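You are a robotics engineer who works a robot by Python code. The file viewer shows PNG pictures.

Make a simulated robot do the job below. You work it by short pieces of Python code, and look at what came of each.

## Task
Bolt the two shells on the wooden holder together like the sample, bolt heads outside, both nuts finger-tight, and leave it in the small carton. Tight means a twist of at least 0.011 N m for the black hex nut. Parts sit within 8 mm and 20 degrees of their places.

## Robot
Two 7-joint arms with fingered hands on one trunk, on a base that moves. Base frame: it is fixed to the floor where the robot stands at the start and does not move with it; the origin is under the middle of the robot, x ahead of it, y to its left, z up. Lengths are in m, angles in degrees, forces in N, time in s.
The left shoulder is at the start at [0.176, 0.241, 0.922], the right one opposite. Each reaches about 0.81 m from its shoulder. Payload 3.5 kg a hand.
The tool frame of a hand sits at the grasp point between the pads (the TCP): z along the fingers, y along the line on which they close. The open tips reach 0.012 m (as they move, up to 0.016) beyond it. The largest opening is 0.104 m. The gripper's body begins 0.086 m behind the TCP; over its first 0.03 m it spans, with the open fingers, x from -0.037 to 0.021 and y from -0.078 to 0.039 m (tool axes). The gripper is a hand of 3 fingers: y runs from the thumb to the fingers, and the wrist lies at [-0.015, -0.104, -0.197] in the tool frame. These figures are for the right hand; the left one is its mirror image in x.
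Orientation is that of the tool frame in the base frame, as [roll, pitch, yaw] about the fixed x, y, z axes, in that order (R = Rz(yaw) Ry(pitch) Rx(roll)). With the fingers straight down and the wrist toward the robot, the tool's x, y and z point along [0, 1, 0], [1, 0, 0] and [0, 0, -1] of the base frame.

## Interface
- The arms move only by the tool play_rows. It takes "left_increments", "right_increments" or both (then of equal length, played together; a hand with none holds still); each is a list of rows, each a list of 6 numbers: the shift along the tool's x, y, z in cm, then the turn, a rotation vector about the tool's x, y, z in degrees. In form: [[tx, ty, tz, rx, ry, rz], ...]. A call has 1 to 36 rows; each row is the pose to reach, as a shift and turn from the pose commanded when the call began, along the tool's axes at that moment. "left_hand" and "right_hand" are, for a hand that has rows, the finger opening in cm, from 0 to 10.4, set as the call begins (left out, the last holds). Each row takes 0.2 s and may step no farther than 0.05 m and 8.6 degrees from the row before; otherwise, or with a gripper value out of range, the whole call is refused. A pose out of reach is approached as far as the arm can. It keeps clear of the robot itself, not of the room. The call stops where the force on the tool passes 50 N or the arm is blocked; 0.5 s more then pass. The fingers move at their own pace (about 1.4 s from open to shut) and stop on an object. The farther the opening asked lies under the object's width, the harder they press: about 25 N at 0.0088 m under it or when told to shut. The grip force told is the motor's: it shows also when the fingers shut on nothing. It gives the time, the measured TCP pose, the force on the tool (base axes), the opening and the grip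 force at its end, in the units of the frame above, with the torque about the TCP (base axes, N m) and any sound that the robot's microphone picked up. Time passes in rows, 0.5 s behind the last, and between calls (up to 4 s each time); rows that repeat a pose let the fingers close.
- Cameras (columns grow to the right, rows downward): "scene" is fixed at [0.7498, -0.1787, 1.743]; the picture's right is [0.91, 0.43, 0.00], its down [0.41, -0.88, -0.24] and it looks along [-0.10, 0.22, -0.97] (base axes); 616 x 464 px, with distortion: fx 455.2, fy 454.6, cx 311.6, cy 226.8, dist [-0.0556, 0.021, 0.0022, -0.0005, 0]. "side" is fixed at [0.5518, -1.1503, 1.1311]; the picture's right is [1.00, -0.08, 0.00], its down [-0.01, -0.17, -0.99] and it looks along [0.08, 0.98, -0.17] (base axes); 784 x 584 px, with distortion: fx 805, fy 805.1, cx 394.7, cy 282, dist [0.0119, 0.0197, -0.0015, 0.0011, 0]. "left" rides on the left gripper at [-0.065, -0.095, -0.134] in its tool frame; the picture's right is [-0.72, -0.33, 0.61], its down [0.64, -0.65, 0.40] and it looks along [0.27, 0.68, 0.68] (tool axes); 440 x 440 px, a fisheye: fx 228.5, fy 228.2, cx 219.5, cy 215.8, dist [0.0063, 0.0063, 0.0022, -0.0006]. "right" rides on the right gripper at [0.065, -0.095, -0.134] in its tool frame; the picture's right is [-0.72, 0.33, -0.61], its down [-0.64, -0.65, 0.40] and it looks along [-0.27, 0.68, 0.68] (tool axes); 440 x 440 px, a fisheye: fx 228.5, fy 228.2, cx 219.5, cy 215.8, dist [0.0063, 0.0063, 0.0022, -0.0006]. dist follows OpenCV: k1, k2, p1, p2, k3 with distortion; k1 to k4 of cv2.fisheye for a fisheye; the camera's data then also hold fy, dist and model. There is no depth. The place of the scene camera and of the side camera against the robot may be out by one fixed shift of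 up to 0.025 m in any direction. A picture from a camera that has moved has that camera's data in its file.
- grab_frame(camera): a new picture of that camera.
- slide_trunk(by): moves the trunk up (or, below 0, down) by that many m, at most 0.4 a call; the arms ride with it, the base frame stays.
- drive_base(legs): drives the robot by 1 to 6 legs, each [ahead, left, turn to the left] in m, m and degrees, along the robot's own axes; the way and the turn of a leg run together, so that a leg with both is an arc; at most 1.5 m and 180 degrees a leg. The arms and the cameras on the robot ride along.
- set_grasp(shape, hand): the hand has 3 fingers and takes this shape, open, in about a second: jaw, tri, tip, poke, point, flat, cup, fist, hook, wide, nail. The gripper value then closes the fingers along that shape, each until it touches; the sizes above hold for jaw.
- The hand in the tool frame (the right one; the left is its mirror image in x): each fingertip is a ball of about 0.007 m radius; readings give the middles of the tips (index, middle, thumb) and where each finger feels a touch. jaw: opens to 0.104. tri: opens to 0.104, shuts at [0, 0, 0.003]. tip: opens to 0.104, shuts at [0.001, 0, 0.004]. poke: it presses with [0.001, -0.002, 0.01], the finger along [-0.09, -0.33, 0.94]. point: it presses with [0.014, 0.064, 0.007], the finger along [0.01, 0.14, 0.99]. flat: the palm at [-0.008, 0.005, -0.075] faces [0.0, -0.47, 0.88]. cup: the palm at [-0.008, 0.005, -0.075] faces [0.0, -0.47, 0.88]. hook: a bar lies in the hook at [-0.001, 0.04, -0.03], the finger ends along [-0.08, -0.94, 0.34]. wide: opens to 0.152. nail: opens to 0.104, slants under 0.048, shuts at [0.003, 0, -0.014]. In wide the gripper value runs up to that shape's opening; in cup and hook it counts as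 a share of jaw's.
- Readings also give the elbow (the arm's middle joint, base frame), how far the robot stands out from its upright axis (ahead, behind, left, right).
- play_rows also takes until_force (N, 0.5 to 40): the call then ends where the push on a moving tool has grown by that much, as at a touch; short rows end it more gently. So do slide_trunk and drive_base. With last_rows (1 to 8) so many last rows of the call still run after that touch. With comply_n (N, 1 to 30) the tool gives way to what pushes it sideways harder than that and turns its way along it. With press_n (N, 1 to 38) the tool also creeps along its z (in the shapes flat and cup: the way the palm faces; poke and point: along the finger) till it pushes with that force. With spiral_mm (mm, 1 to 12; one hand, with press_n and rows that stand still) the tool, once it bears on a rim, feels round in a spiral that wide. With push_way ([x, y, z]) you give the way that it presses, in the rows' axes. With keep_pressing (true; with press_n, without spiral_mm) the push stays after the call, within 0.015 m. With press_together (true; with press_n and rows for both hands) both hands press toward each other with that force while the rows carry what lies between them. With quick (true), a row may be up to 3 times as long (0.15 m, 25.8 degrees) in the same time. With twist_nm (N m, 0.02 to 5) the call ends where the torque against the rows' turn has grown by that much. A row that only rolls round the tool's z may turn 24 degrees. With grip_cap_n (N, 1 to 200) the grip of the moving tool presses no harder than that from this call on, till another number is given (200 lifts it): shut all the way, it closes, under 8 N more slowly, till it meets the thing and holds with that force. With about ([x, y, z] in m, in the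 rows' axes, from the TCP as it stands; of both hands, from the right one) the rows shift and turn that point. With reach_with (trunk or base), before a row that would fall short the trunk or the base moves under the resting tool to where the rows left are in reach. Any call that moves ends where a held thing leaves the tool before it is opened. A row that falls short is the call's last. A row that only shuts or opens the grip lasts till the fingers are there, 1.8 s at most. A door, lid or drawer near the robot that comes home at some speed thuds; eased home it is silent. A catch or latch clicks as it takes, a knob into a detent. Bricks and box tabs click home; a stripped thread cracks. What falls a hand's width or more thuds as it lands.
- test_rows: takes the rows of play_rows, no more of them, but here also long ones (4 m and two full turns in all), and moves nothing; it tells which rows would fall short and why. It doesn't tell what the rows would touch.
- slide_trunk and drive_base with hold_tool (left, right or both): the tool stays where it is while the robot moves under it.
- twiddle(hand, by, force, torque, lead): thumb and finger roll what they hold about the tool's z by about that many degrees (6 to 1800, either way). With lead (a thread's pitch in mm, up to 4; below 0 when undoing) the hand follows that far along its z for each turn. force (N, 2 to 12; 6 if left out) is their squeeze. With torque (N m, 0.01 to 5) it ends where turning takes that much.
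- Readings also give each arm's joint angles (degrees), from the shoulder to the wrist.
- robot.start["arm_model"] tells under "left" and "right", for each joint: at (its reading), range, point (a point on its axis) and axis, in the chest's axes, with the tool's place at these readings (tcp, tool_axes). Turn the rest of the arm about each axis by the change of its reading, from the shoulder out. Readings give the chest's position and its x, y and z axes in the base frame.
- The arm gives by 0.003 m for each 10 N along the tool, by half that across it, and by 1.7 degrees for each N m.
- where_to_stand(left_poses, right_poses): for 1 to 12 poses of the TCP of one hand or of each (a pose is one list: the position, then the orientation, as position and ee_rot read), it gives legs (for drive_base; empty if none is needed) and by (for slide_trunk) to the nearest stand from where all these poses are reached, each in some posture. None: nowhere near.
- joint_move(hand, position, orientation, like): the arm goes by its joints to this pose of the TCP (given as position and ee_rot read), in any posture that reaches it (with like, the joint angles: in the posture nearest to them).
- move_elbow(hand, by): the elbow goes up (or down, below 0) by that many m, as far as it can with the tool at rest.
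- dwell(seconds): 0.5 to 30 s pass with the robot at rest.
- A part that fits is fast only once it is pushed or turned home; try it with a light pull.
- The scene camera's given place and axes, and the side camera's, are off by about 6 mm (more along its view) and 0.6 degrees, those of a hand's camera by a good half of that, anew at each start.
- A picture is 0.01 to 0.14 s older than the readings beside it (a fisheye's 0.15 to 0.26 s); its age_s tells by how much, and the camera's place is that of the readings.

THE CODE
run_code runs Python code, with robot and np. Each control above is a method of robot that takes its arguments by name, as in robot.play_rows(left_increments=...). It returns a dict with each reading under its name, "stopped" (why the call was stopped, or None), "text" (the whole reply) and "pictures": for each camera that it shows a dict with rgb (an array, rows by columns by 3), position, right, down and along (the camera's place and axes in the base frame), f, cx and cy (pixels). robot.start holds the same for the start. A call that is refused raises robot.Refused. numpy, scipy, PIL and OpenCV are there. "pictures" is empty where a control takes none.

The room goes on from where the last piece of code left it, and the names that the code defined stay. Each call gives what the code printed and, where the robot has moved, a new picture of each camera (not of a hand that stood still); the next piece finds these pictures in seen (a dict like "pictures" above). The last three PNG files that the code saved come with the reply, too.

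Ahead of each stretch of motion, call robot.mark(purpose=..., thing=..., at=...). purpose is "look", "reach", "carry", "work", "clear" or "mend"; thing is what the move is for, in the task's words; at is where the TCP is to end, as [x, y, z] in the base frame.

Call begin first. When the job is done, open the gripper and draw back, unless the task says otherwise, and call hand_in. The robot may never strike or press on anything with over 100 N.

Request:
begin()

```text
The code runs in /workdir/runs/start0.
t: 0.0
left_position: [0.5212, 0.2266, 1.0199]
left_ee_rot: [180.0, 0.0, 90.0]
left_ft_force: [-0.4, 0.4, -0.1]
left_ft_torque: [0.02, 0.01, 0.0]
left_opening: 0.1038
left_grip_force: 0.0
left_shape: jaw
left_fingertips: [[-0.007, 0.0573, 0.0027], [0.0114, 0.0594, 0.004], [0.0006, -0.0598, 0.002]]
left_joint angles: [141.9, 47.7, -57.6, 110.2, 91.1, -115.2, 60.6]
left_elbow: [0.3658, 0.4492, 1.0324]
right_position: [0.4411, -0.2373, 1.0702]
right_ee_rot: [-180.0, 0.0, 90.0]
right_ft_force: [0.2, 0.2, -0.5]
right_ft_torque: [0.0, 0.04, -0.03]
right_opening: 0.1035
right_grip_force: 0.1
right_shape: jaw
right_fingertips: [[0.0055, 0.0576, 0.0025], [-0.0116, 0.0588, 0.0042], [0.0003, -0.0593, 0.002]]
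right_joint angles: [164.9, 52.0, -69.3, 109.7, -71.6, 115.2, -116.8]
right_elbow: [0.3037, -0.4611, 1.0845]
trunk travel left (down, up): [-0.025, 0.729]
robot x, y, heading: [0.0038, -0.0028, -0.2]
stands out: [0.596, 0.24, 0.522, 0.533]
chest position: [0.1584, 0.0002, 0.9316]
chest axes: [[0.8984, 0.0, -0.4392], [0.0, 1.0, 0.0], [0.4392, 0.0, 0.8984]]
at 0 s; pictures: scene, right, left, side
```

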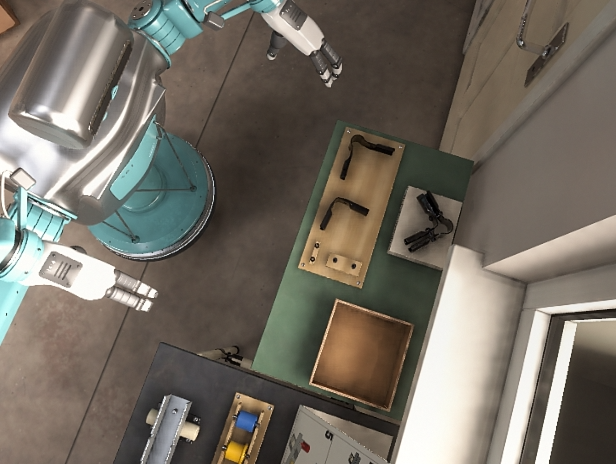

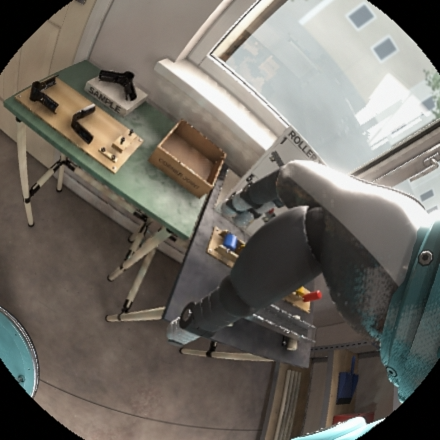

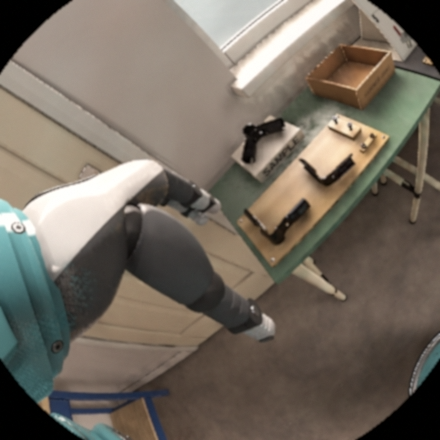

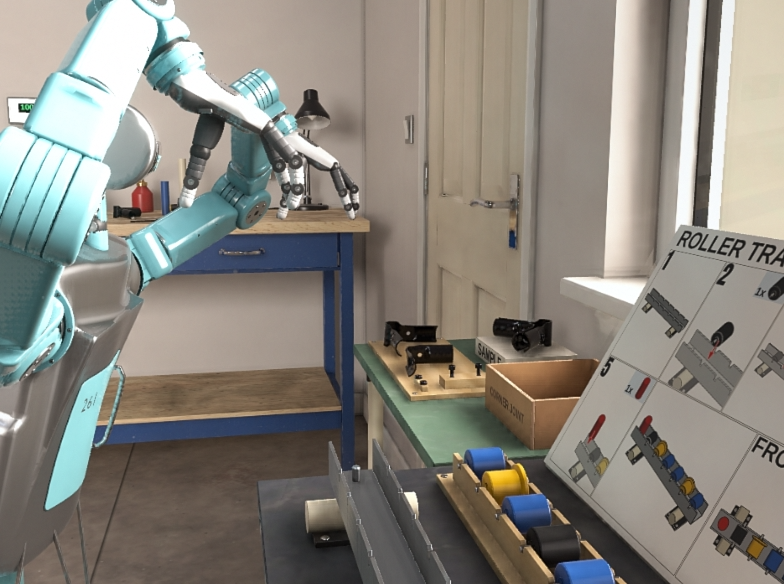

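```python
import numpy as np, cv2
from PIL import Image
print(robot.start.keys())
P=robot.start['pictures']
for k,v in P.items():
    print(k,{a:(b if a!='rgb' else b.shape) for a,b in v.items()})
def crop(img,x0,y0,x1,y1,s,name):
    im=Image.fromarray(img[y0:y1,x0:x1]).resize(((x1-x0)*s,(y1-y0)*s),Image.BICUBIC); im.save(name)
crop(P['scene']['rgb'],280,110,490,310,5,'a.png')
crop(P['side']['rgb'],350,300,610,460,5,'b.png')
crop(P['left']['rgb'],220,90,410,280,5,'c.png')
print(robot.start['arm_model'])
```

```text
dict_keys(['stopped', 'text', 't', 'left_position', 'left_ee_rot', 'left_ft_force', 'left_ft_torque', 'left_opening', 'left_grip_force', 'left_shape', 'left_fingertips', 'left_joint angles', 'left_elbow', 'right_position', 'right_ee_rot', 'right_ft_force', 'right_ft_torque', 'right_opening', 'right_grip_force', 'right_shape', 'right_fingertips', 'right_joint angles', 'right_elbow', 'trunk travel left (down, up)', 'robot x, y, heading', 'stands out', 'chest position', 'chest axes', 'pictures', 'arm_model'])
scene {'position': array([ 0.7498, -0.1787,  1.743 ]), 'right': array([0.905 , 0.4255, 0.    ]), 'down': array([ 0.4133, -0.879 , -0.2378]), 'along': array([-0.1012,  0.2152, -0.9713]), 'f': 455.2, 'cx': 311.6, 'cy': 226.8, 'fy': 454.6, 'dist': array([-0.0556,  0.021 ,  0.0022, -0.0005,  0.    ]), 'model': 'radial', 'age_s': 0.033, 'rgb': (464, 616, 3)}
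right {'position': array([ 0.3466, -0.1724,  1.205 ]), 'right': array([ 0.3277, -0.7193,  0.6125]), 'down': array([-0.6521, -0.6413, -0.4043]), 'along': array([ 0.6836, -0.2669, -0.6792]), 'f': 228.5, 'cx': 219.5, 'cy': 215.8, 'fy': 228.2, 'dist': array([ 0.0063,  0.0063,  0.0022, -0.0006]), 'model': 'fisheye', 'age_s': 0.211, 'rgb': (440, 440, 3)}
left {'position': array([0.4253, 0.1621, 1.1533]), 'right': array([-0.3265, -0.7195, -0.613 ]), 'down': array([-0.6537,  0.6403, -0.4032]), 'along': array([ 0.6826,  0.2691, -0.6795]), 'f': 228.5, 'cx': 219.5, 'cy': 215.8, 'fy': 228.2, 'dist': array([ 0.0063,  0.0063,  0.0022, -0.0006]), 'model': 'fisheye', 'age_s': 0.254, 'rgb': (440, 440, 3)}
side {'position': array([ 0.5518, -1.1503,  1.1311]), 'right': array([ 0.9964, -0.0843,  0.    ]), 'down': array([-0.014 , -0.1655, -0.9861]), 'along': array([ 0.0831,  0.9826, -0.1661]), 'f': 805.0, 'cx': 394.7, 'cy': 282.0, 'fy': 805.1, 'dist': array([ 0.0119,  0.0197, -0.0015,  0.0011,  0.    ]), 'model': 'radial', 'age_s': 0.043, 'rgb': (584, 784, 3)}
{'left': {'at': [141.9, 47.67, -57.58, 110.16, 91.1, -115.17, 60.59], 'range': [[-66.0, 170.0], [-23.0, 147.0], [-147.0, 147.0], [2.0, 144.0], [-164.0, 164.0], [-115.0, 115.0], [-172.0, 172.0]], 'point': [[0.02, 0.1735, 0.0], [0.02, 0.2405, 0.0], [0.0576, 0.3074, 0.0479], [0.1443, 0.4471, 0.1834], [0.1393, 0.3912, 0.2583], [0.1057, 0.2419, 0.3698], [0.1547, 0.2419, 0.3449]], 'axis': [[0.0, -1.0, 0.0], [-0.7869, 0.0, 0.6171], [-0.4156, -0.7392, -0.5299], [0.9088, -0.361, -0.2091], [0.1777, 0.7885, -0.5889], [-0.3949, -0.491, -0.7766], [-0.8914, 0.0001, 0.4532]], 'slides': [False, False, False, False, False, False, False], 'tcp': [0.2861, 0.2268, 0.2385], 'tool_axes': [[0.0001, 1.0, 0.0001], [0.8984, -0.0002, 0.4392], [0.4392, 0.0001, -0.8984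]]}, 'right': {'at': [164.89, 52.04, -69.33, 109.7, -71.55, 115.16, -116.85], 'range': [[-66.0, 170.0], [-23.0, 147.0], [-147.0, 147.0], [2.0, 144.0], [-164.0, 164.0], [-115.0, 115.0], [-172.0, 172.0]], 'point': [[0.02, -0.1735, 0.0], [0.02, -0.2405, 0.0], [0.0345, -0.3119, 0.0537], [0.0641, -0.4618, 0.2022], [0.0497, -0.4056, 0.2757], [0.013, -0.2527, 0.3811], [0.062, -0.2527, 0.3562]], 'axis': [[0.0, -1.0, 0.0], [0.9654, 0.0, -0.2606], [0.1603, -0.7884, 0.5939], [-0.9758, -0.2171, -0.0248], [-0.1938, 0.8076, 0.557], [-0.4045, 0.4514, -0.7954], [0.8914, 0.0001, -0.4533]], 'slides': [False, False, False, False, False, False, False], 'tcp': [0.1935, -0.2376, 0.2498], 'tool_axes': [[-0.0001, 1.0, -0.0001], [0.8984, 0.0002, 0.4391], [0.4391, -0.0001, -0.8984]]}}
at 0 s; pictures: a.png, b.png, c.png
```

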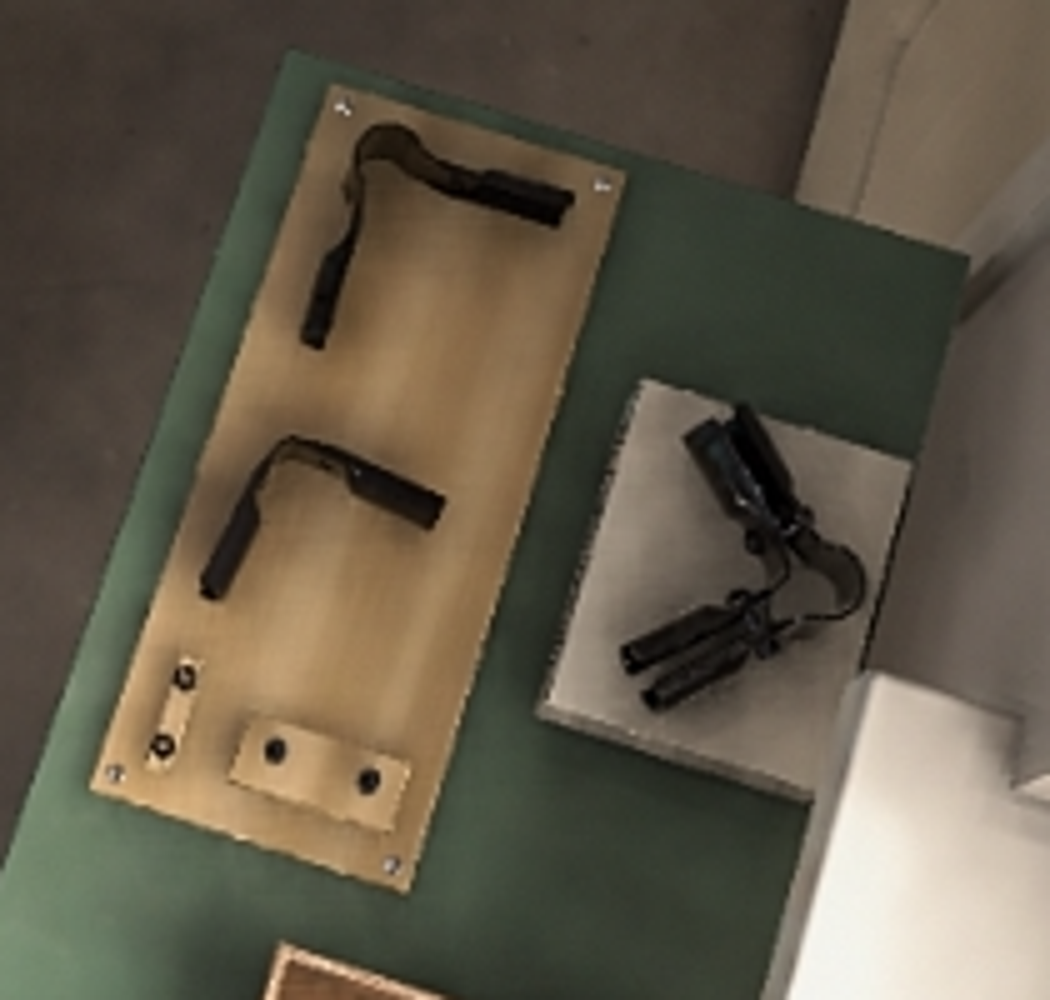

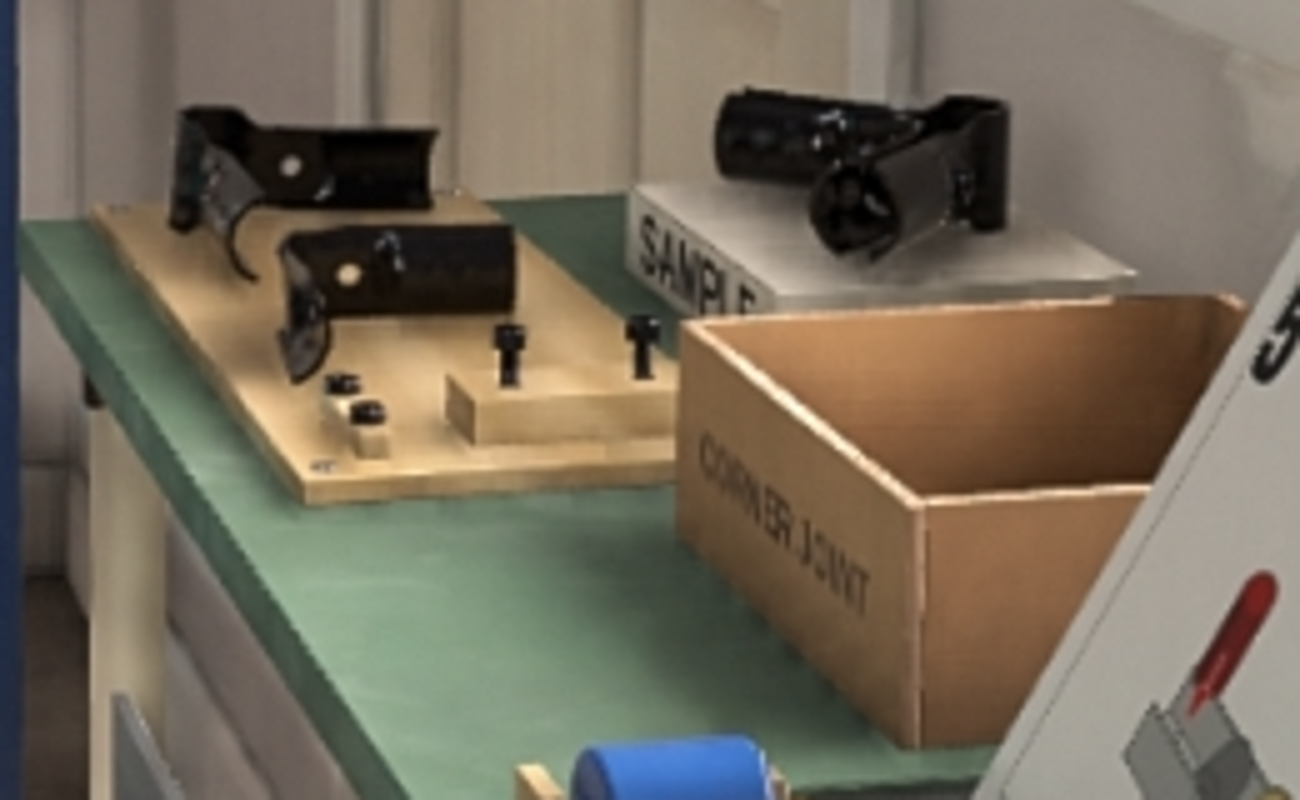

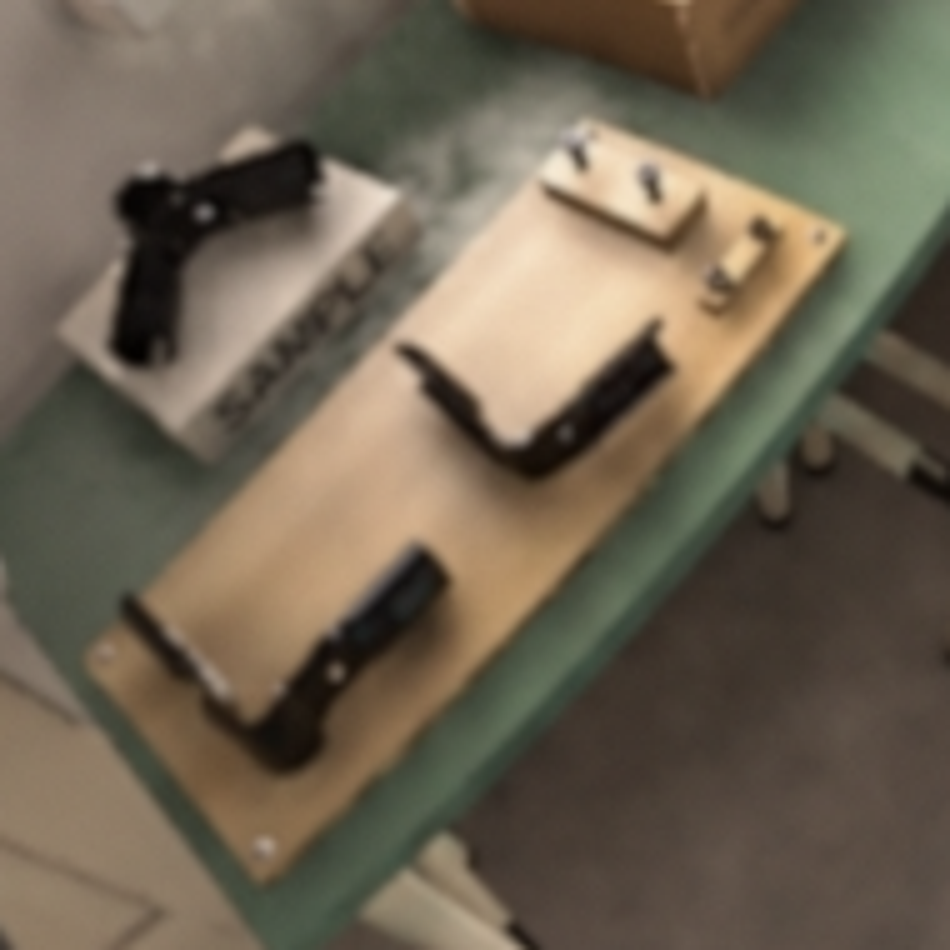

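```python
from scipy.spatial.transform import Rotation as Rot
from scipy.optimize import least_squares
def Kof(c): return np.array([[c['f'],0,c['cx']],[0,c.get('fy',c['f']),c['cy']],[0,0,1.]])
def Rof(c): return np.array([c['right'],c['down'],c['along']])
def proj(c,X):
    X=np.atleast_2d(np.array(X,float)); Xc=(X-c['position'])@Rof(c).T
    if c['model']=='fisheye':
        r=np.hypot(Xc[:,0],Xc[:,1]); th=np.arctan2(r,Xc[:,2]); k=c['dist']
        td=th*(1+k[0]*th**2+k[1]*th**4+k[2]*th**6+k[3]*th**8)
        s=td/np.maximum(r,1e-12)
        return np.c_[c['f']*Xc[:,0]*s+c['cx'],c['fy']*Xc[:,1]*s+c['cy']]
    uv,_=cv2.projectPoints(Xc,np.zeros(3),np.zeros(3),Kof(c),np.array(c['dist'],float))
    return uv.reshape(-1,2)
def ray(c,uv):
    if c['model']=='fisheye':
        x=(uv[0]-c['cx'])/c['f']; y=(uv[1]-c['cy'])/c['fy']; td=np.hypot(x,y); k=c['dist']; th=td
        for _ in range(20): th=td/(1+k[0]*th**2+k[1]*th**4+k[2]*th**6+k[3]*th**8)
        d=np.array([x/max(td,1e-12)*np.sin(th),y/max(td,1e-12)*np.sin(th),np.cos(th)])
    else:
        p=cv2.undistortPoints(np.array(uv,float).reshape(1,1,2),Kof(c),np.array(c['dist'],float)).ravel()
        d=np.array([p[0],p[1],1.])
    d=Rof(c).T@d
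    return np.array(c['position']),d/np.linalg.norm(d)
def tri(obs):
    A=np.zeros((3,3));b=np.zeros(3)
    for c,uv in obs:
        o,d=ray(c,uv);M=np.eye(3)-np.outer(d,d);A+=M;b+=M@o
    X=np.linalg.solve(A,b)
    return X,[np.round(proj(c,X)[0]-uv,1) for c,uv in obs]
def onz(c,uv,z):
    o,d=ray(c,uv);return o+d*(z-o[2])/d[2]
def zoom(img,x0,y0,x1,y1,s,name,gamma=1.0,marks=None,grid=10):
    a=img[y0:y1,x0:x1].astype(np.float32)/255
    a=cv2.resize(a,None,fx=s,fy=s,interpolation=cv2.INTER_CUBIC)
    a=(np.clip(a,0,1)**gamma*255).astype(np.uint8).copy()
    if grid:
        for x in range((x0//grid+1)*grid,x1,grid):
            X=int((x-x0+.5)*s); cv2.line(a,(X,0),(X,8),(255,255,0),1); cv2.putText(a,str(x),(X-12,20),0,.4,(255,255,0),1)
        for y in range((y0//grid+1)*grid,y1,grid):
            Y=int((y-y0+.5)*s); cv2.line(a,(0,Y),(8,Y),(255,255,0),1); cv2.putText(a,str(y),(10,Y+4),0,.4,(255,255,0),1)
    if marks is not None:
        for m in marks:
            if np.all(np.isfinite(m)): cv2.circle(a,(int((m[0]-x0+.5)*s),int((m[1]-y0+.5)*s)),2,(255,0,0),-1)
    if name: Image.fromarray(a).save(name)
    return a
zoom(P['scene']['rgb'],385,180,470,262,12,'a.png',0.5)
zoom(P['side']['rgb'],376,312,488,404,11,'b.png',0.55)
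zoom(P['side']['rgb'],480,308,570,364,13,'c.png',0.5);
```

```text
at 0 s; pictures: a.png, b.png, c.png
```

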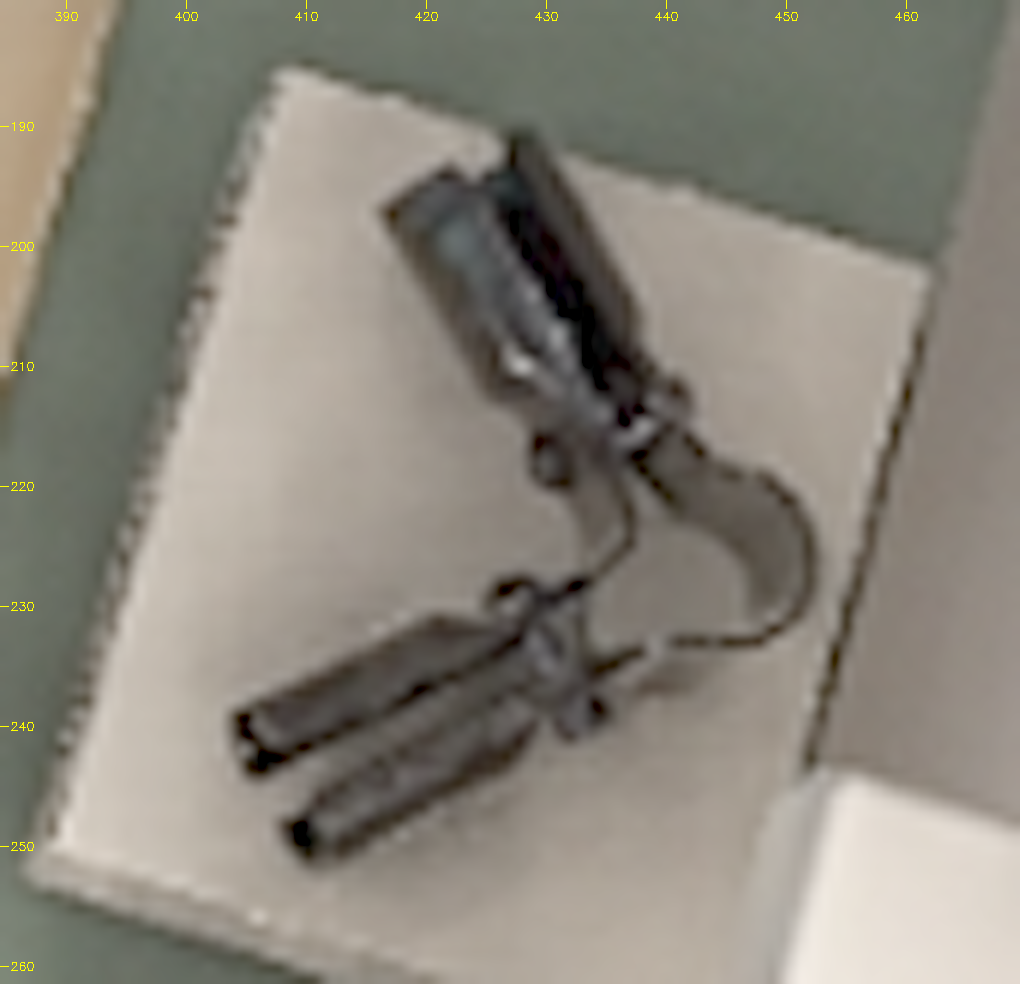

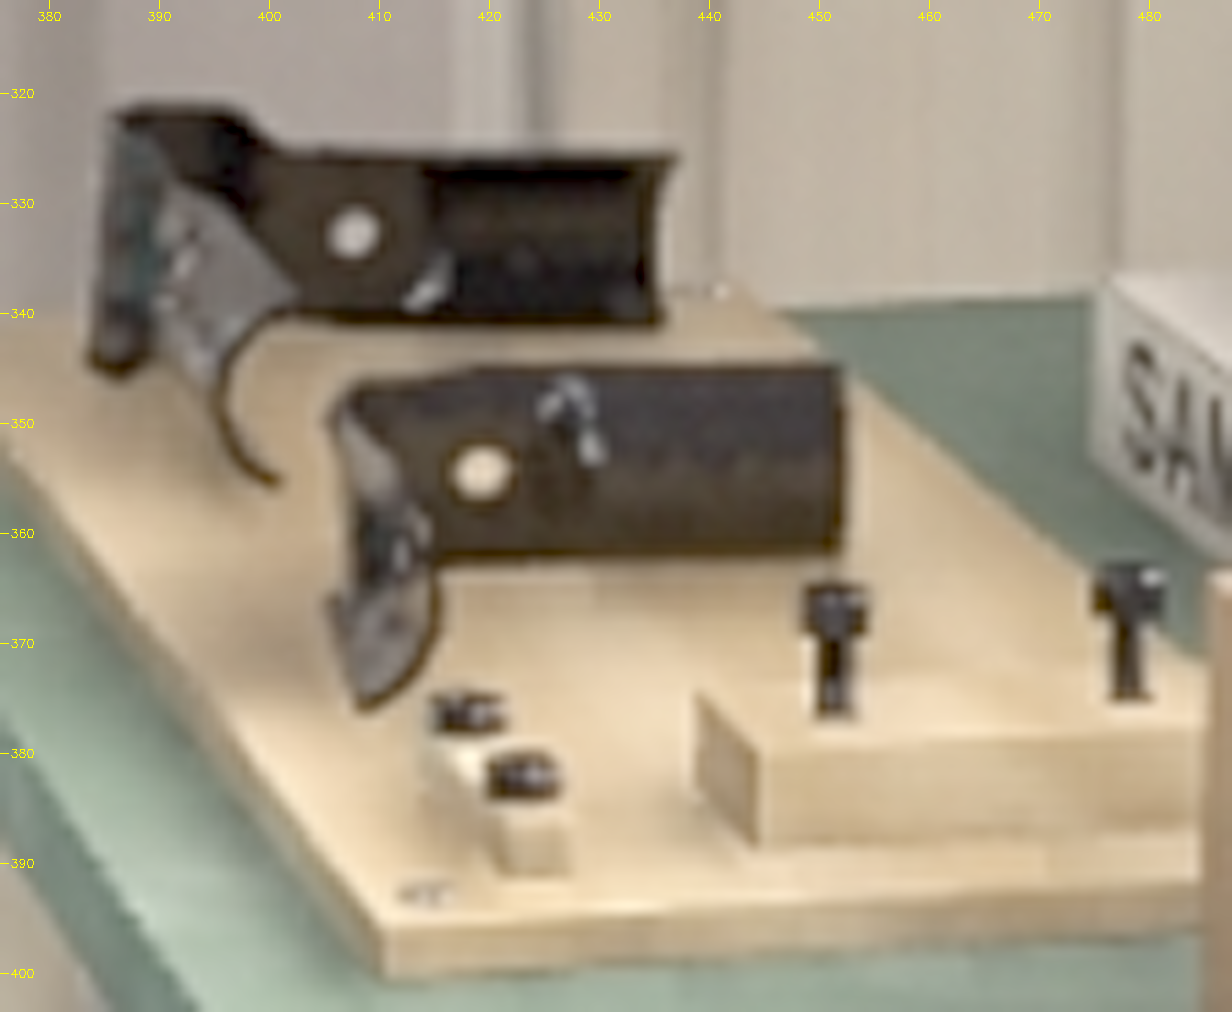

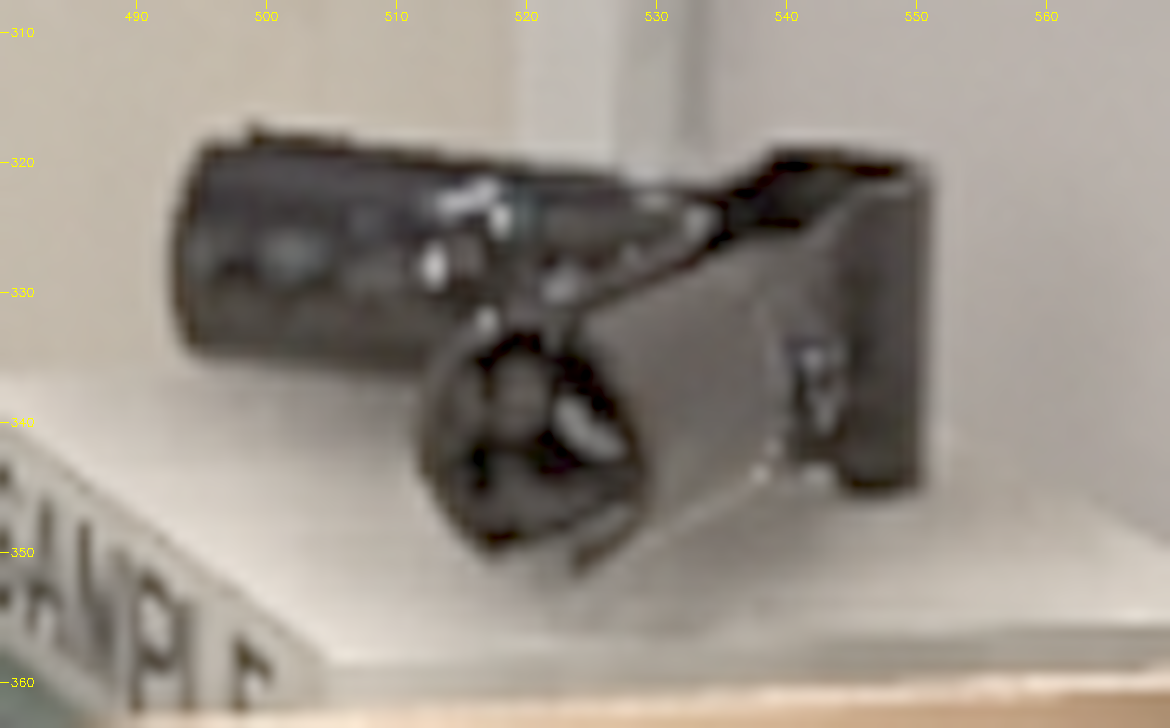

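```python
zoom(P['scene']['rgb'],318,120,412,195,12,'a.png',0.55)
zoom(P['scene']['rgb'],292,190,386,295,11,'b.png',0.6)
zoom(P['right']['rgb'],5,55,165,185,7,'c.png',0.7);
```

```text
at 0 s; pictures: a.png, b.png, c.png
```

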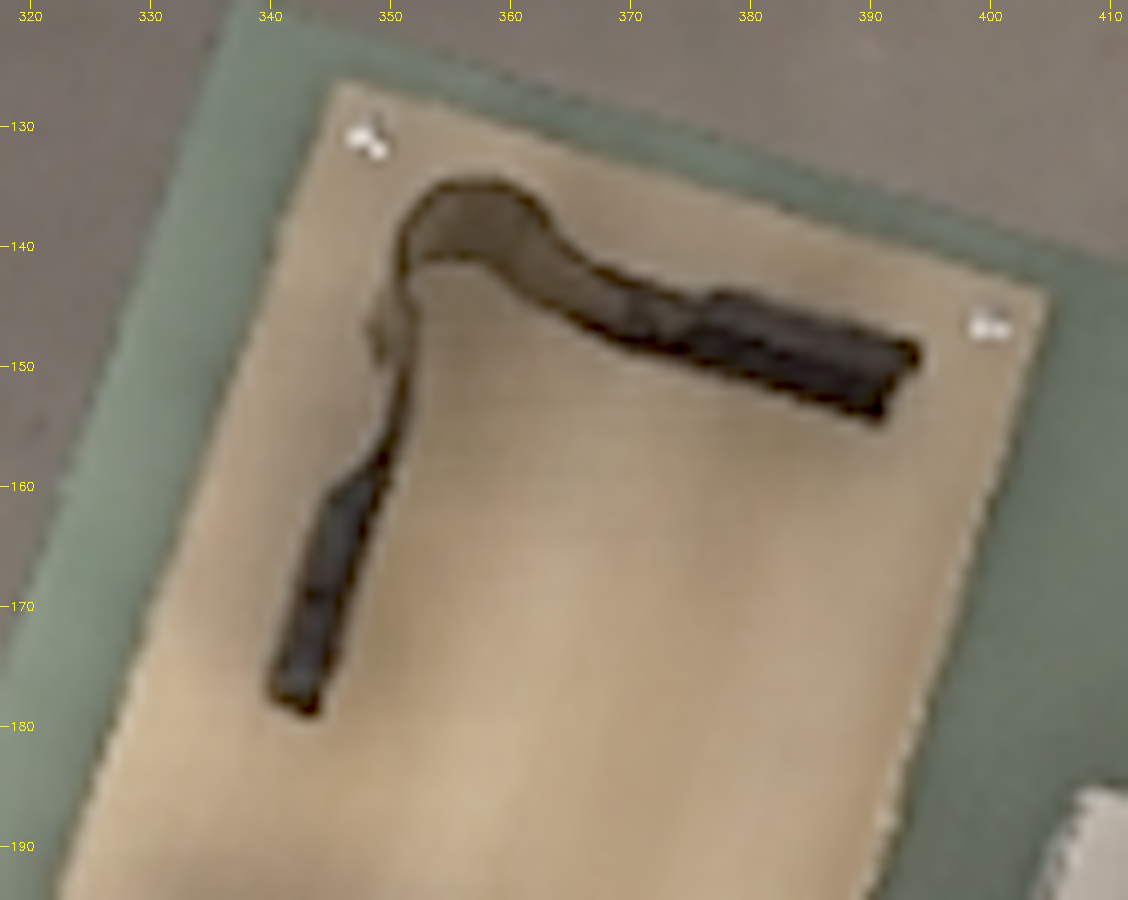

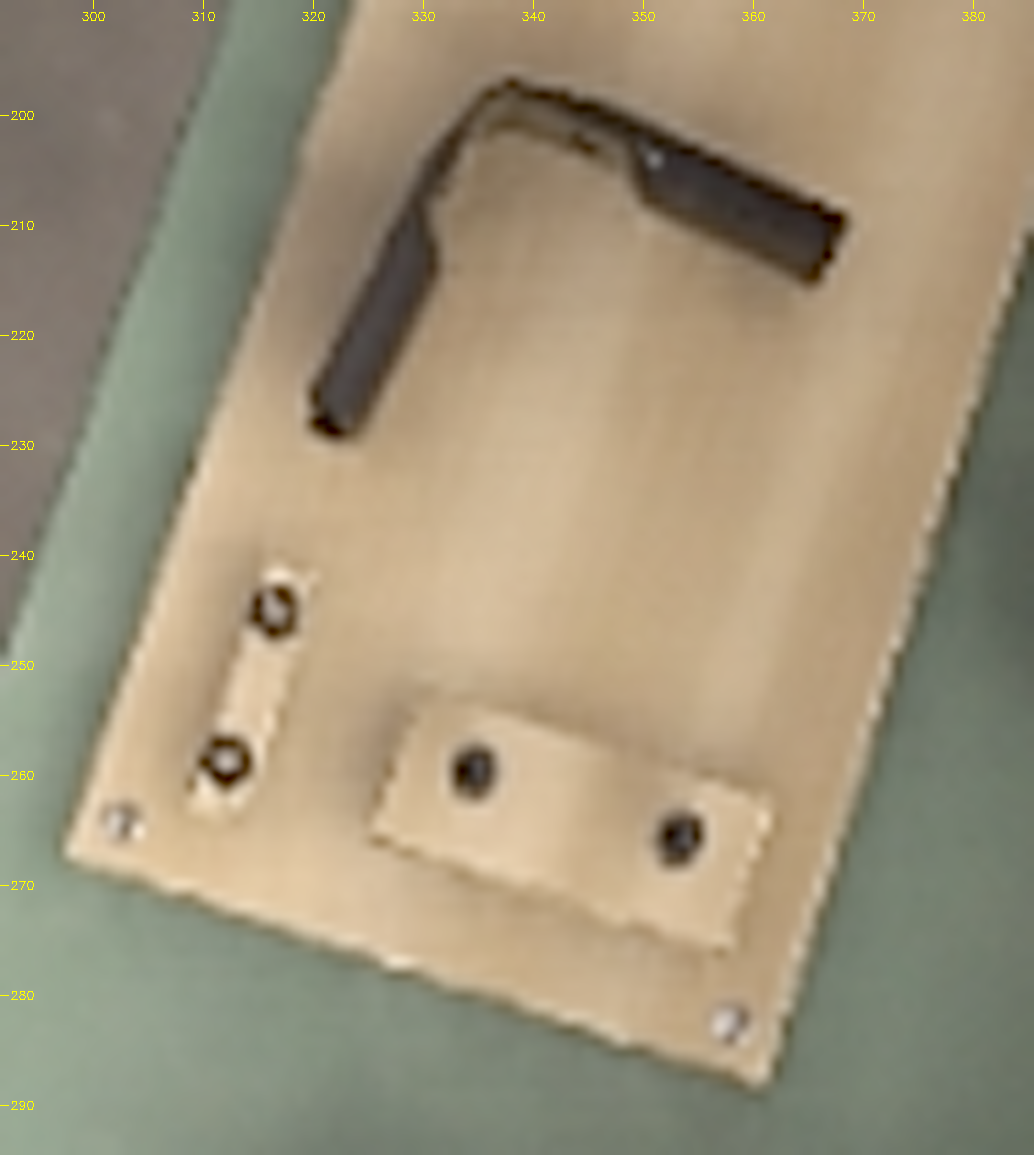

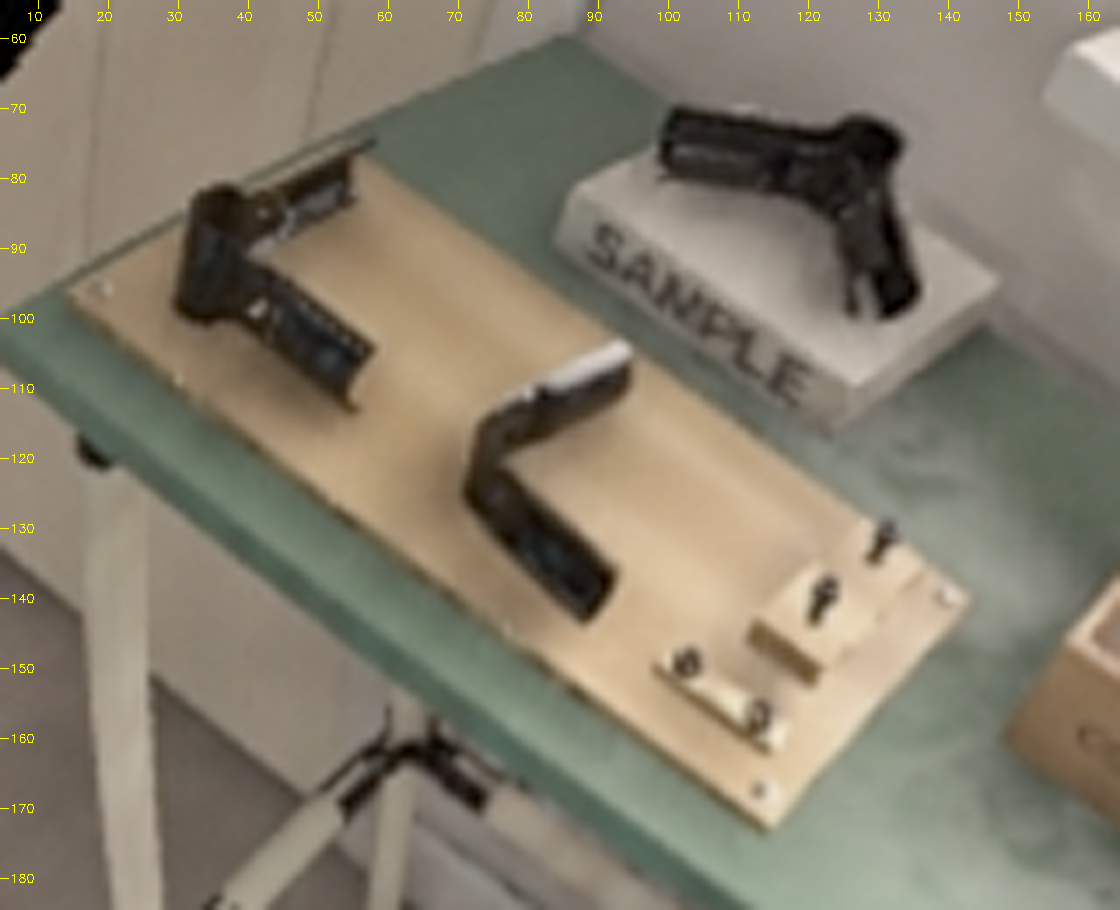

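```python
obs={
'sNL':dict(scene=(348.0,131.0),right=(19.5,95.8),left=(272.5,259.1),side=(373.1,341.1)),
'sFL':dict(scene=(399.8,146.5),left=(240.5,220.9),side=(439.5,338)),
'sNR':dict(scene=(302.6,264.3),right=(113.6,167.3),left=(383.5,136.9),side=(414.3,392.7)),
'sFR':dict(scene=(357.8,282.6),right=(139.8,139.5),left=(336.9,115.9)),
'b1':dict(scene=(334.6,259.8),side=(451.3,366),right=(122.5,138.5),left=(349.7,124.5)),
'b2':dict(scene=(353.3,265.8),side=(478,364.5),right=(131,130.5),left=(334.5,119.5)),
'n1':dict(scene=(316.4,245.0),side=(418,376),right=(102.7,149.3),left=(363.3,145.3)),
'n2':dict(scene=(312,258.6),side=(423,382),right=(112.7,156.8),left=(372.5,135.3)),
'cNR':dict(scene=(297.3,267.3),side=(410.3,396),right=(114.5,172),left=(389.5,137)),
'cNL':dict(scene=(345.5,126),side=(367.5,341),right=(14,96.3),left=(272,266)),
'pNL':dict(scene=(408,184.7),side=(476.5,336.5),right=(87,81.3),left=(255.5,174.5)),
'pNR':dict(scene=(388.3,250),side=(504.5,358.5),right=(125.5,109.3),left=(299.5,128)),
}
for k,o in obs.items():
    X,r=tri([(P[c],np.array(uv)) for c,uv in o.items()]);print(k,X.round(4),r)
def adj(c,p):
    c=dict(c);R=Rot.from_rotvec(p[3:6]).as_matrix()
    c['position']=c['position']+p[:3]
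    for a in('right','down','along'):c[a]=R@c[a]
    return c
cams=['scene','side','left','right'];keys=list(obs)
def res(x):
    r=[]
    for i,c in enumerate(cams):
        p=x[6*i:6*i+6];cc=adj(P[c],p)
        sp,sr=((.015,.008) if i<2 else (.003,.005))
        r+=list(p[:3]/sp)+list(p[3:]/sr)
        for j,k in enumerate(keys):
            if c in obs[k]: r+=list((proj(cc,x[24+3*j:27+3*j])[0]-obs[k][c])/.5)
    return np.array(r)
x0=np.r_[np.zeros(24),np.concatenate([tri([(P[c],np.array(uv)) for c,uv in o.items()])[0] for o in obs.values()])]
s=least_squares(res,x0);print(s.cost)
for i,c in enumerate(cams):print(c,s.x[6*i:6*i+6].round(4))
pts={k:s.x[24+3*j:27+3*j] for j,k in enumerate(keys)}
for k in pts:print(k,pts[k].round(4))
C={c:adj(P[c],s.x[6*i:6*i+6]) for i,c in enumerate(cams)}
```

```text
sNL [0.6268 0.2652 0.7828] [array([-2.6,  3.3]), array([ 1.9, -0.2]), array([-6.5,  1.3]), array([-3.1,  0.7])]
sFL [0.7516 0.2803 0.7823] [array([-1.7,  3.9]), array([-4.8,  0.3]), array([-2.1,  0.8])]
sNR [ 0.6642 -0.0581  0.787 ] [array([-3.4,  3.1]), array([ 1.8, -1. ]), array([-5.8,  1.4]), array([-5.5,  0.2])]
sFR [ 0.7829 -0.0434  0.7904] [array([-4.4,  2.1]), array([ 0.9, -0.8]), array([-3.5,  1.7])]
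b1 [ 0.7225 -0.0248  0.8147] [array([-3.2,  3. ]), array([-5. ,  0.7]), array([ 1.9, -0.5]), array([-5.8,  1.4])]
b2 [ 0.7629 -0.0191  0.8132] [array([-2.9,  2.9]), array([-5. ,  1.5]), array([ 1.7, -0.4]), array([-5.5,  0.8])]
n1 [ 0.6746 -0.0101  0.7971] [array([-3. ,  3.4]), array([-5.4,  0.3]), array([ 2.1, -1.2]), array([-5.6,  1.9])]
n2 [ 0.678  -0.0404  0.7969] [array([-3.3,  3.3]), array([-5.9,  0.3]), array([ 2.2, -1. ]), array([-6. ,  1.8])]
cNR [ 0.6569 -0.0677  0.7851] [array([-3.1,  2.8]), array([-6. ,  0.4]), array([ 1.6, -0.8]), array([-6. ,  0.9])]
cNL [0.6163 0.2742 0.7811] [array([-2.7,  3.6]), array([-3.5,  0.7]), array([ 2.3, -0.4]), array([-6.9,  1.7])]
pNL [0.8012 0.1921 0.8063] [array([-2.2,  4.4]), array([-3.6,  0.1]), array([ 2. , -0.1]), array([-5.3,  2.4])]
pNR [0.8172 0.0438 0.8068] [array([-2.2,  3.1]), array([-4.2, -0.2]), array([2.3, 0.2]), array([-4.5,  2.3])]
20.320864488358442
scene [-0.0113 -0.0036 -0.0094 -0.0078  0.0013  0.0044]
side [-0.0151  0.0094 -0.0098  0.0079 -0.0034  0.0009]
left [0.0008 0.0023 0.0007 0.     0.0011 0.0018]
right [ 0.0003 -0.0026  0.0001 -0.0024 -0.0001 -0.0021]
sNL [0.6165 0.2537 0.7914]
sFL [0.7369 0.2703 0.7907]
sNR [ 0.6555 -0.0628  0.7915]
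sFR [ 0.7763 -0.0481  0.7934]
b1 [ 0.7124 -0.0295  0.8196]
b2 [ 0.7519 -0.0236  0.8189]
n1 [ 0.6657 -0.0153  0.802 ]
n2 [ 0.6692 -0.0452  0.8015]
cNR [ 0.6485 -0.0723  0.7896]
cNL [0.6065 0.2622 0.7898]
pNL [0.7878 0.1833 0.8136]
pNR [0.8049 0.0381 0.8124]
at 0 s; pictures: none, as the robot has not moved
```

```python
for nm,o in dict(oA=dict(side=(407.7,332.8),right=(42.5,85.3),scene=(367.5,144.5)),oB=dict(right=(41.5,98.5),left=(286.5,223.9)),
   iA=dict(side=(419.3,354.4),scene=(344.5,201.0)),iB=dict(left=(332.9,175.9),scene=(331.5,206)),
   oAendtop=dict(side=(437,325.7),scene=(393.5,149.5)),oAendbot=dict(side=(435.6,341),scene=(390.3,154.5)),
   oBendtop=dict(side=(402.5,338.5),scene=(343.7,179),right=(58,104.7)),oBendbot=dict(side=(401,355.5),right=(55.5,113)),
   iAendtop=dict(side=(452,345),scene=(368.3,209.3)),iBendbot=dict(side=(408,376.3),right=(88,143.5)),iBendtop=dict(scene=(320,228),right=(92.7,137))).items():
    X,r=tri([(C[c],np.array(uv)) for c,uv in o.items()]);print(nm,X.round(4),r)
def rect(c,img,o,ex,ey,w,h,res=.0002,gamma=.55):
    us=np.arange(0,w,res);vs=np.arange(0,h,res)
    U,V=np.meshgrid(us,vs);X=np.array(o)+U.reshape(-1,1)*np.array(ex)+V.reshape(-1,1)*np.array(ey)
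    uv=proj(c,X).astype(np.float32).reshape(len(vs),len(us),2)
    a=cv2.remap(img,uv[...,0],uv[...,1],cv2.INTER_CUBIC)
    a=((a/255.)**gamma*255).astype(np.uint8)
    n=int(round(.01/res))
    for i in range(0,a.shape[1],n):
        for j in range(0,a.shape[0],n): cv2.circle(a,(i,j),1,(255,255,0),-1)
    return a
a=rect(C['scene'],P['scene']['rgb'],[0.58,0.29,0.807],[1,0,0],[0,-1,0],.34,.38,.0003);Image.fromarray(a).save('a.png')
```

```text
oA [0.6735 0.2335 0.8107] [array([-1.2, -0.4]), array([-0.1,  0.2]), array([0.9, 0.5])]
oB [0.6454 0.1945 0.8083] [array([ 0.1, -0.1]), array([0.1, 0.1])]
iA [0.6796 0.0961 0.8058] [array([-0.5, -0.1]), array([0.3, 0.2])]
iB [0.6586 0.0737 0.8078] [array([-0.,  0.]), array([-0.,  0.])]
oAendtop [0.7279 0.2431 0.8199] [array([-0.4, -0. ]), array([0.2, 0.1])]
oAendbot [0.7257 0.2418 0.7925] [array([-0.3, -0. ]), array([0.2, 0.1])]
oBendtop [0.6567 0.138  0.8216] [array([-0.4,  0.4]), array([-0.1, -1.5]), array([1.3, 0.4])]
oBendbot [0.6556 0.145  0.7919] [array([-0.,  0.]), array([-0., -0.])]
iAendtop [0.7323 0.0967 0.82  ] [array([-0.2, -0. ]), array([0.1, 0.1])]
iBendbot [0.6555 0.0221 0.7917] [array([ 0.4, -0.3]), array([-0.2,  0.3])]
iBendtop [0.6581 0.0173 0.8182] [array([-0. ,  0.2]), array([-0.2, -0.1])]
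at 0 s; pictures: a.png
```

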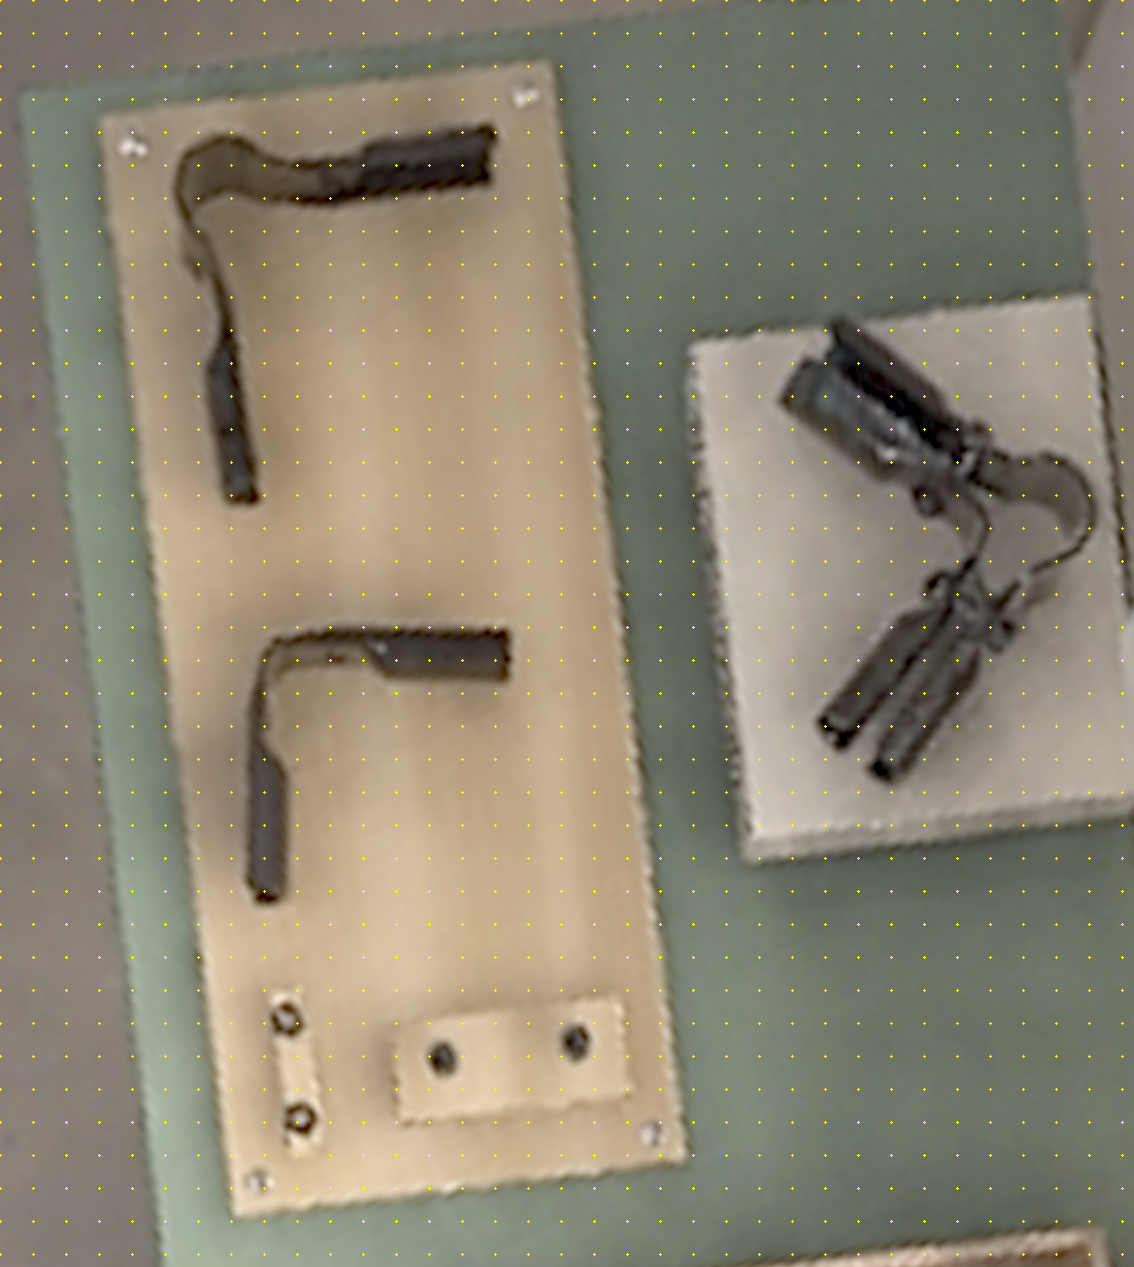

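```python
import time
# shell frame (mm): origin on the crossing of the pipe axes, leg A along +x, leg B along -y
G0=dict(g=6.,h=36.,a=46.,tr=6.,L=90.,R=15.,phi=66.,w=13.,t=2.,rh=4.1,H=19.,th0=50.,xo=20.,xi=14.)
def sect(kind,G):
    s=1 if kind=='outer' else -1
    n=9; q=np.linspace(-1,1,n); ph=np.radians(G['phi'])*q
    flat=lambda x,y,w:np.c_[np.full(n,x),np.full(n,y),q*w]
    tube=lambda x:np.c_[np.full(n,x),s*G['R']*np.cos(ph),G['R']*np.sin(ph)]
    quads=[]
    def strip(A,B):
        for i in range(n-1): quads.append([A[i],A[i+1],B[i+1],B[i]])
    y=s*G['g'];w=G['w']
    strip(tube(G['a']+G['tr']),tube(G['L']));strip(flat(G['a'],y,w),tube(G['a']+G['tr']))
    x0=G['xo'] if s>0 else G['xi']
    # plate with hole
    an=np.linspace(0,2*np.pi,17)
    cor=np.arctan2([w,w,-w,-w],[G['a']-G['h'],x0-G['h'],x0-G['h'],G['a']-G['h']])%(2*np.pi)
    an=np.sort(np.r_[an,cor])
    def outp(a):
        c,si=np.cos(a),np.sin(a);ts=[]
        if c>1e-9:ts.append((G['a']-G['h'])/c)
        if c<-1e-9:ts.append((x0-G['h'])/c)
        if abs(si)>1e-9:ts.append(w/abs(si))
        t=min(ts);return [G['h']+t*c,y,t*si]
    inp=lambda a:[G['h']+G['rh']*np.cos(a),y,G['rh']*np.sin(a)]
    for a,b in zip(an[:-1],an[1:]):quads.append([inp(a),inp(b),outp(b),outp(a)])
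    if s>0:
        ths=np.radians(np.linspace(G['th0'],135,6));prev=flat(x0,y,w)
        for t in ths:
            cur=flat(G['R']*np.cos(t),G['R']*np.sin(t),G['H']);quads.append([prev[0],prev[-1],cur[-1],cur[0]]);prev=cur
    else:
        m=(x0+G['g'])/2;A=flat(x0,y,w);B=flat(m,-m,w);quads.append([A[0],A[-1],B[-1],B[0]])
    Q=np.array(quads,float)
    nr=np.cross(Q[:,2]-Q[:,0],Q[:,3]-Q[:,1]);nr/=np.linalg.norm(nr,axis=1,keepdims=True)+1e-12
    B=np.concatenate([Q+nr[:,None]*G['t']/2,Q-nr[:,None]*G['t']/2],1)
    B2=B[...,[1,0,2]]*[-1,-1,1]
    return np.concatenate([B,B2])/1000   # boxes, 8 corners each
def T_(p,rv=None,R=None):
    T=np.eye(4);T[:3,3]=p;T[:3,:3]=R if R is not None else Rot.from_rotvec(rv).as_matrix();return T
def ap(T,X):return np.asarray(X)@T[:3,:3].T+T[:3,3]
def render(c,boxes,box,ss=6,sig=.7):
    x0,y0,x1,y1=box;m=np.zeros(((y1-y0)*ss,(x1-x0)*ss),np.uint8)
    for B in boxes:
        uv=proj(c,B.reshape(-1,3)).reshape(len(B),-1,2)
        uv=(((uv-[x0,y0]+.5)*ss-.5)*16).round().astype(np.int32)
        for u in uv: cv2.fillConvexPoly(m,cv2.convexHull(u),255,8,4)
    m=cv2.GaussianBlur(m.astype(np.float32)/255,(0,0),sig*ss)
    return cv2.resize(m,(x1-x0,y1-y0),interpolation=cv2.INTER_AREA)
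def over(c,img,boxes,box,s=10,gamma=.55):
    x0,y0,x1,y1=box;a=zoom(img,x0,y0,x1,y1,s,None,gamma)
    m=np.zeros(a.shape[:2],np.uint8)
    for B in boxes:
        uv=proj(c,B.reshape(-1,3)).reshape(len(B),-1,2)
        uv=(((uv-[x0,y0]+.5)*s-.5)*16).round().astype(np.int32)
        for u in uv: cv2.fillConvexPoly(m,cv2.convexHull(u),255,8,4)
    cs,_=cv2.findContours(m,cv2.RETR_LIST,cv2.CHAIN_APPROX_NONE);cv2.drawContours(a,cs,-1,(255,0,0),1)
    return a
def tile(ims,name,cols=2):
    h=max(i.shape[0] for i in ims);w=max(i.shape[1] for i in ims);rows=-(-len(ims)//cols)
    o=np.zeros((rows*h,cols*w,3),np.uint8)
    for k,i in enumerate(ims):o[k//cols*h:k//cols*h+i.shape[0],k%cols*w:k%cols*w+i.shape[1]]=i
    Image.fromarray(o).save(name)
def bbox(c,boxes,pad=5):
    uv=proj(c,np.concatenate([b.reshape(-1,3) for b in boxes]));H,W=c['rgb'].shape[:2]
    return (max(0,int(uv[:,0].min()-pad)),max(0,int(uv[:,1].min()-pad)),min(W,int(uv[:,0].max()+pad+1)),min(H,int(uv[:,1].max()+pad+1)))
po=np.array([.6435,.2255,.810,0,0,np.radians(8.5)]);pi_=np.array([.6490,.1025,.806,0,0,0.]);ps=np.array([.893,.133,.833,0,0,np.radians(-124)])
G=dict(G0)
def models(G,po,pi_,ps):
    O=sect('outer',G);I=sect('inner',G);Ts=T_(ps[:3],ps[3:])
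    return [[ap(T_(po[:3],po[3:]),O)],[ap(T_(pi_[:3],pi_[3:]),I)],[ap(Ts,O),ap(Ts,I)]]
M=models(G,po,pi_,ps)
tile([over(C[c],P[c]['rgb'],m,bbox(C[c],m),6) for c in cams for m in M],'a.png',3)
```

```text
at 0 s; pictures: a.png
```

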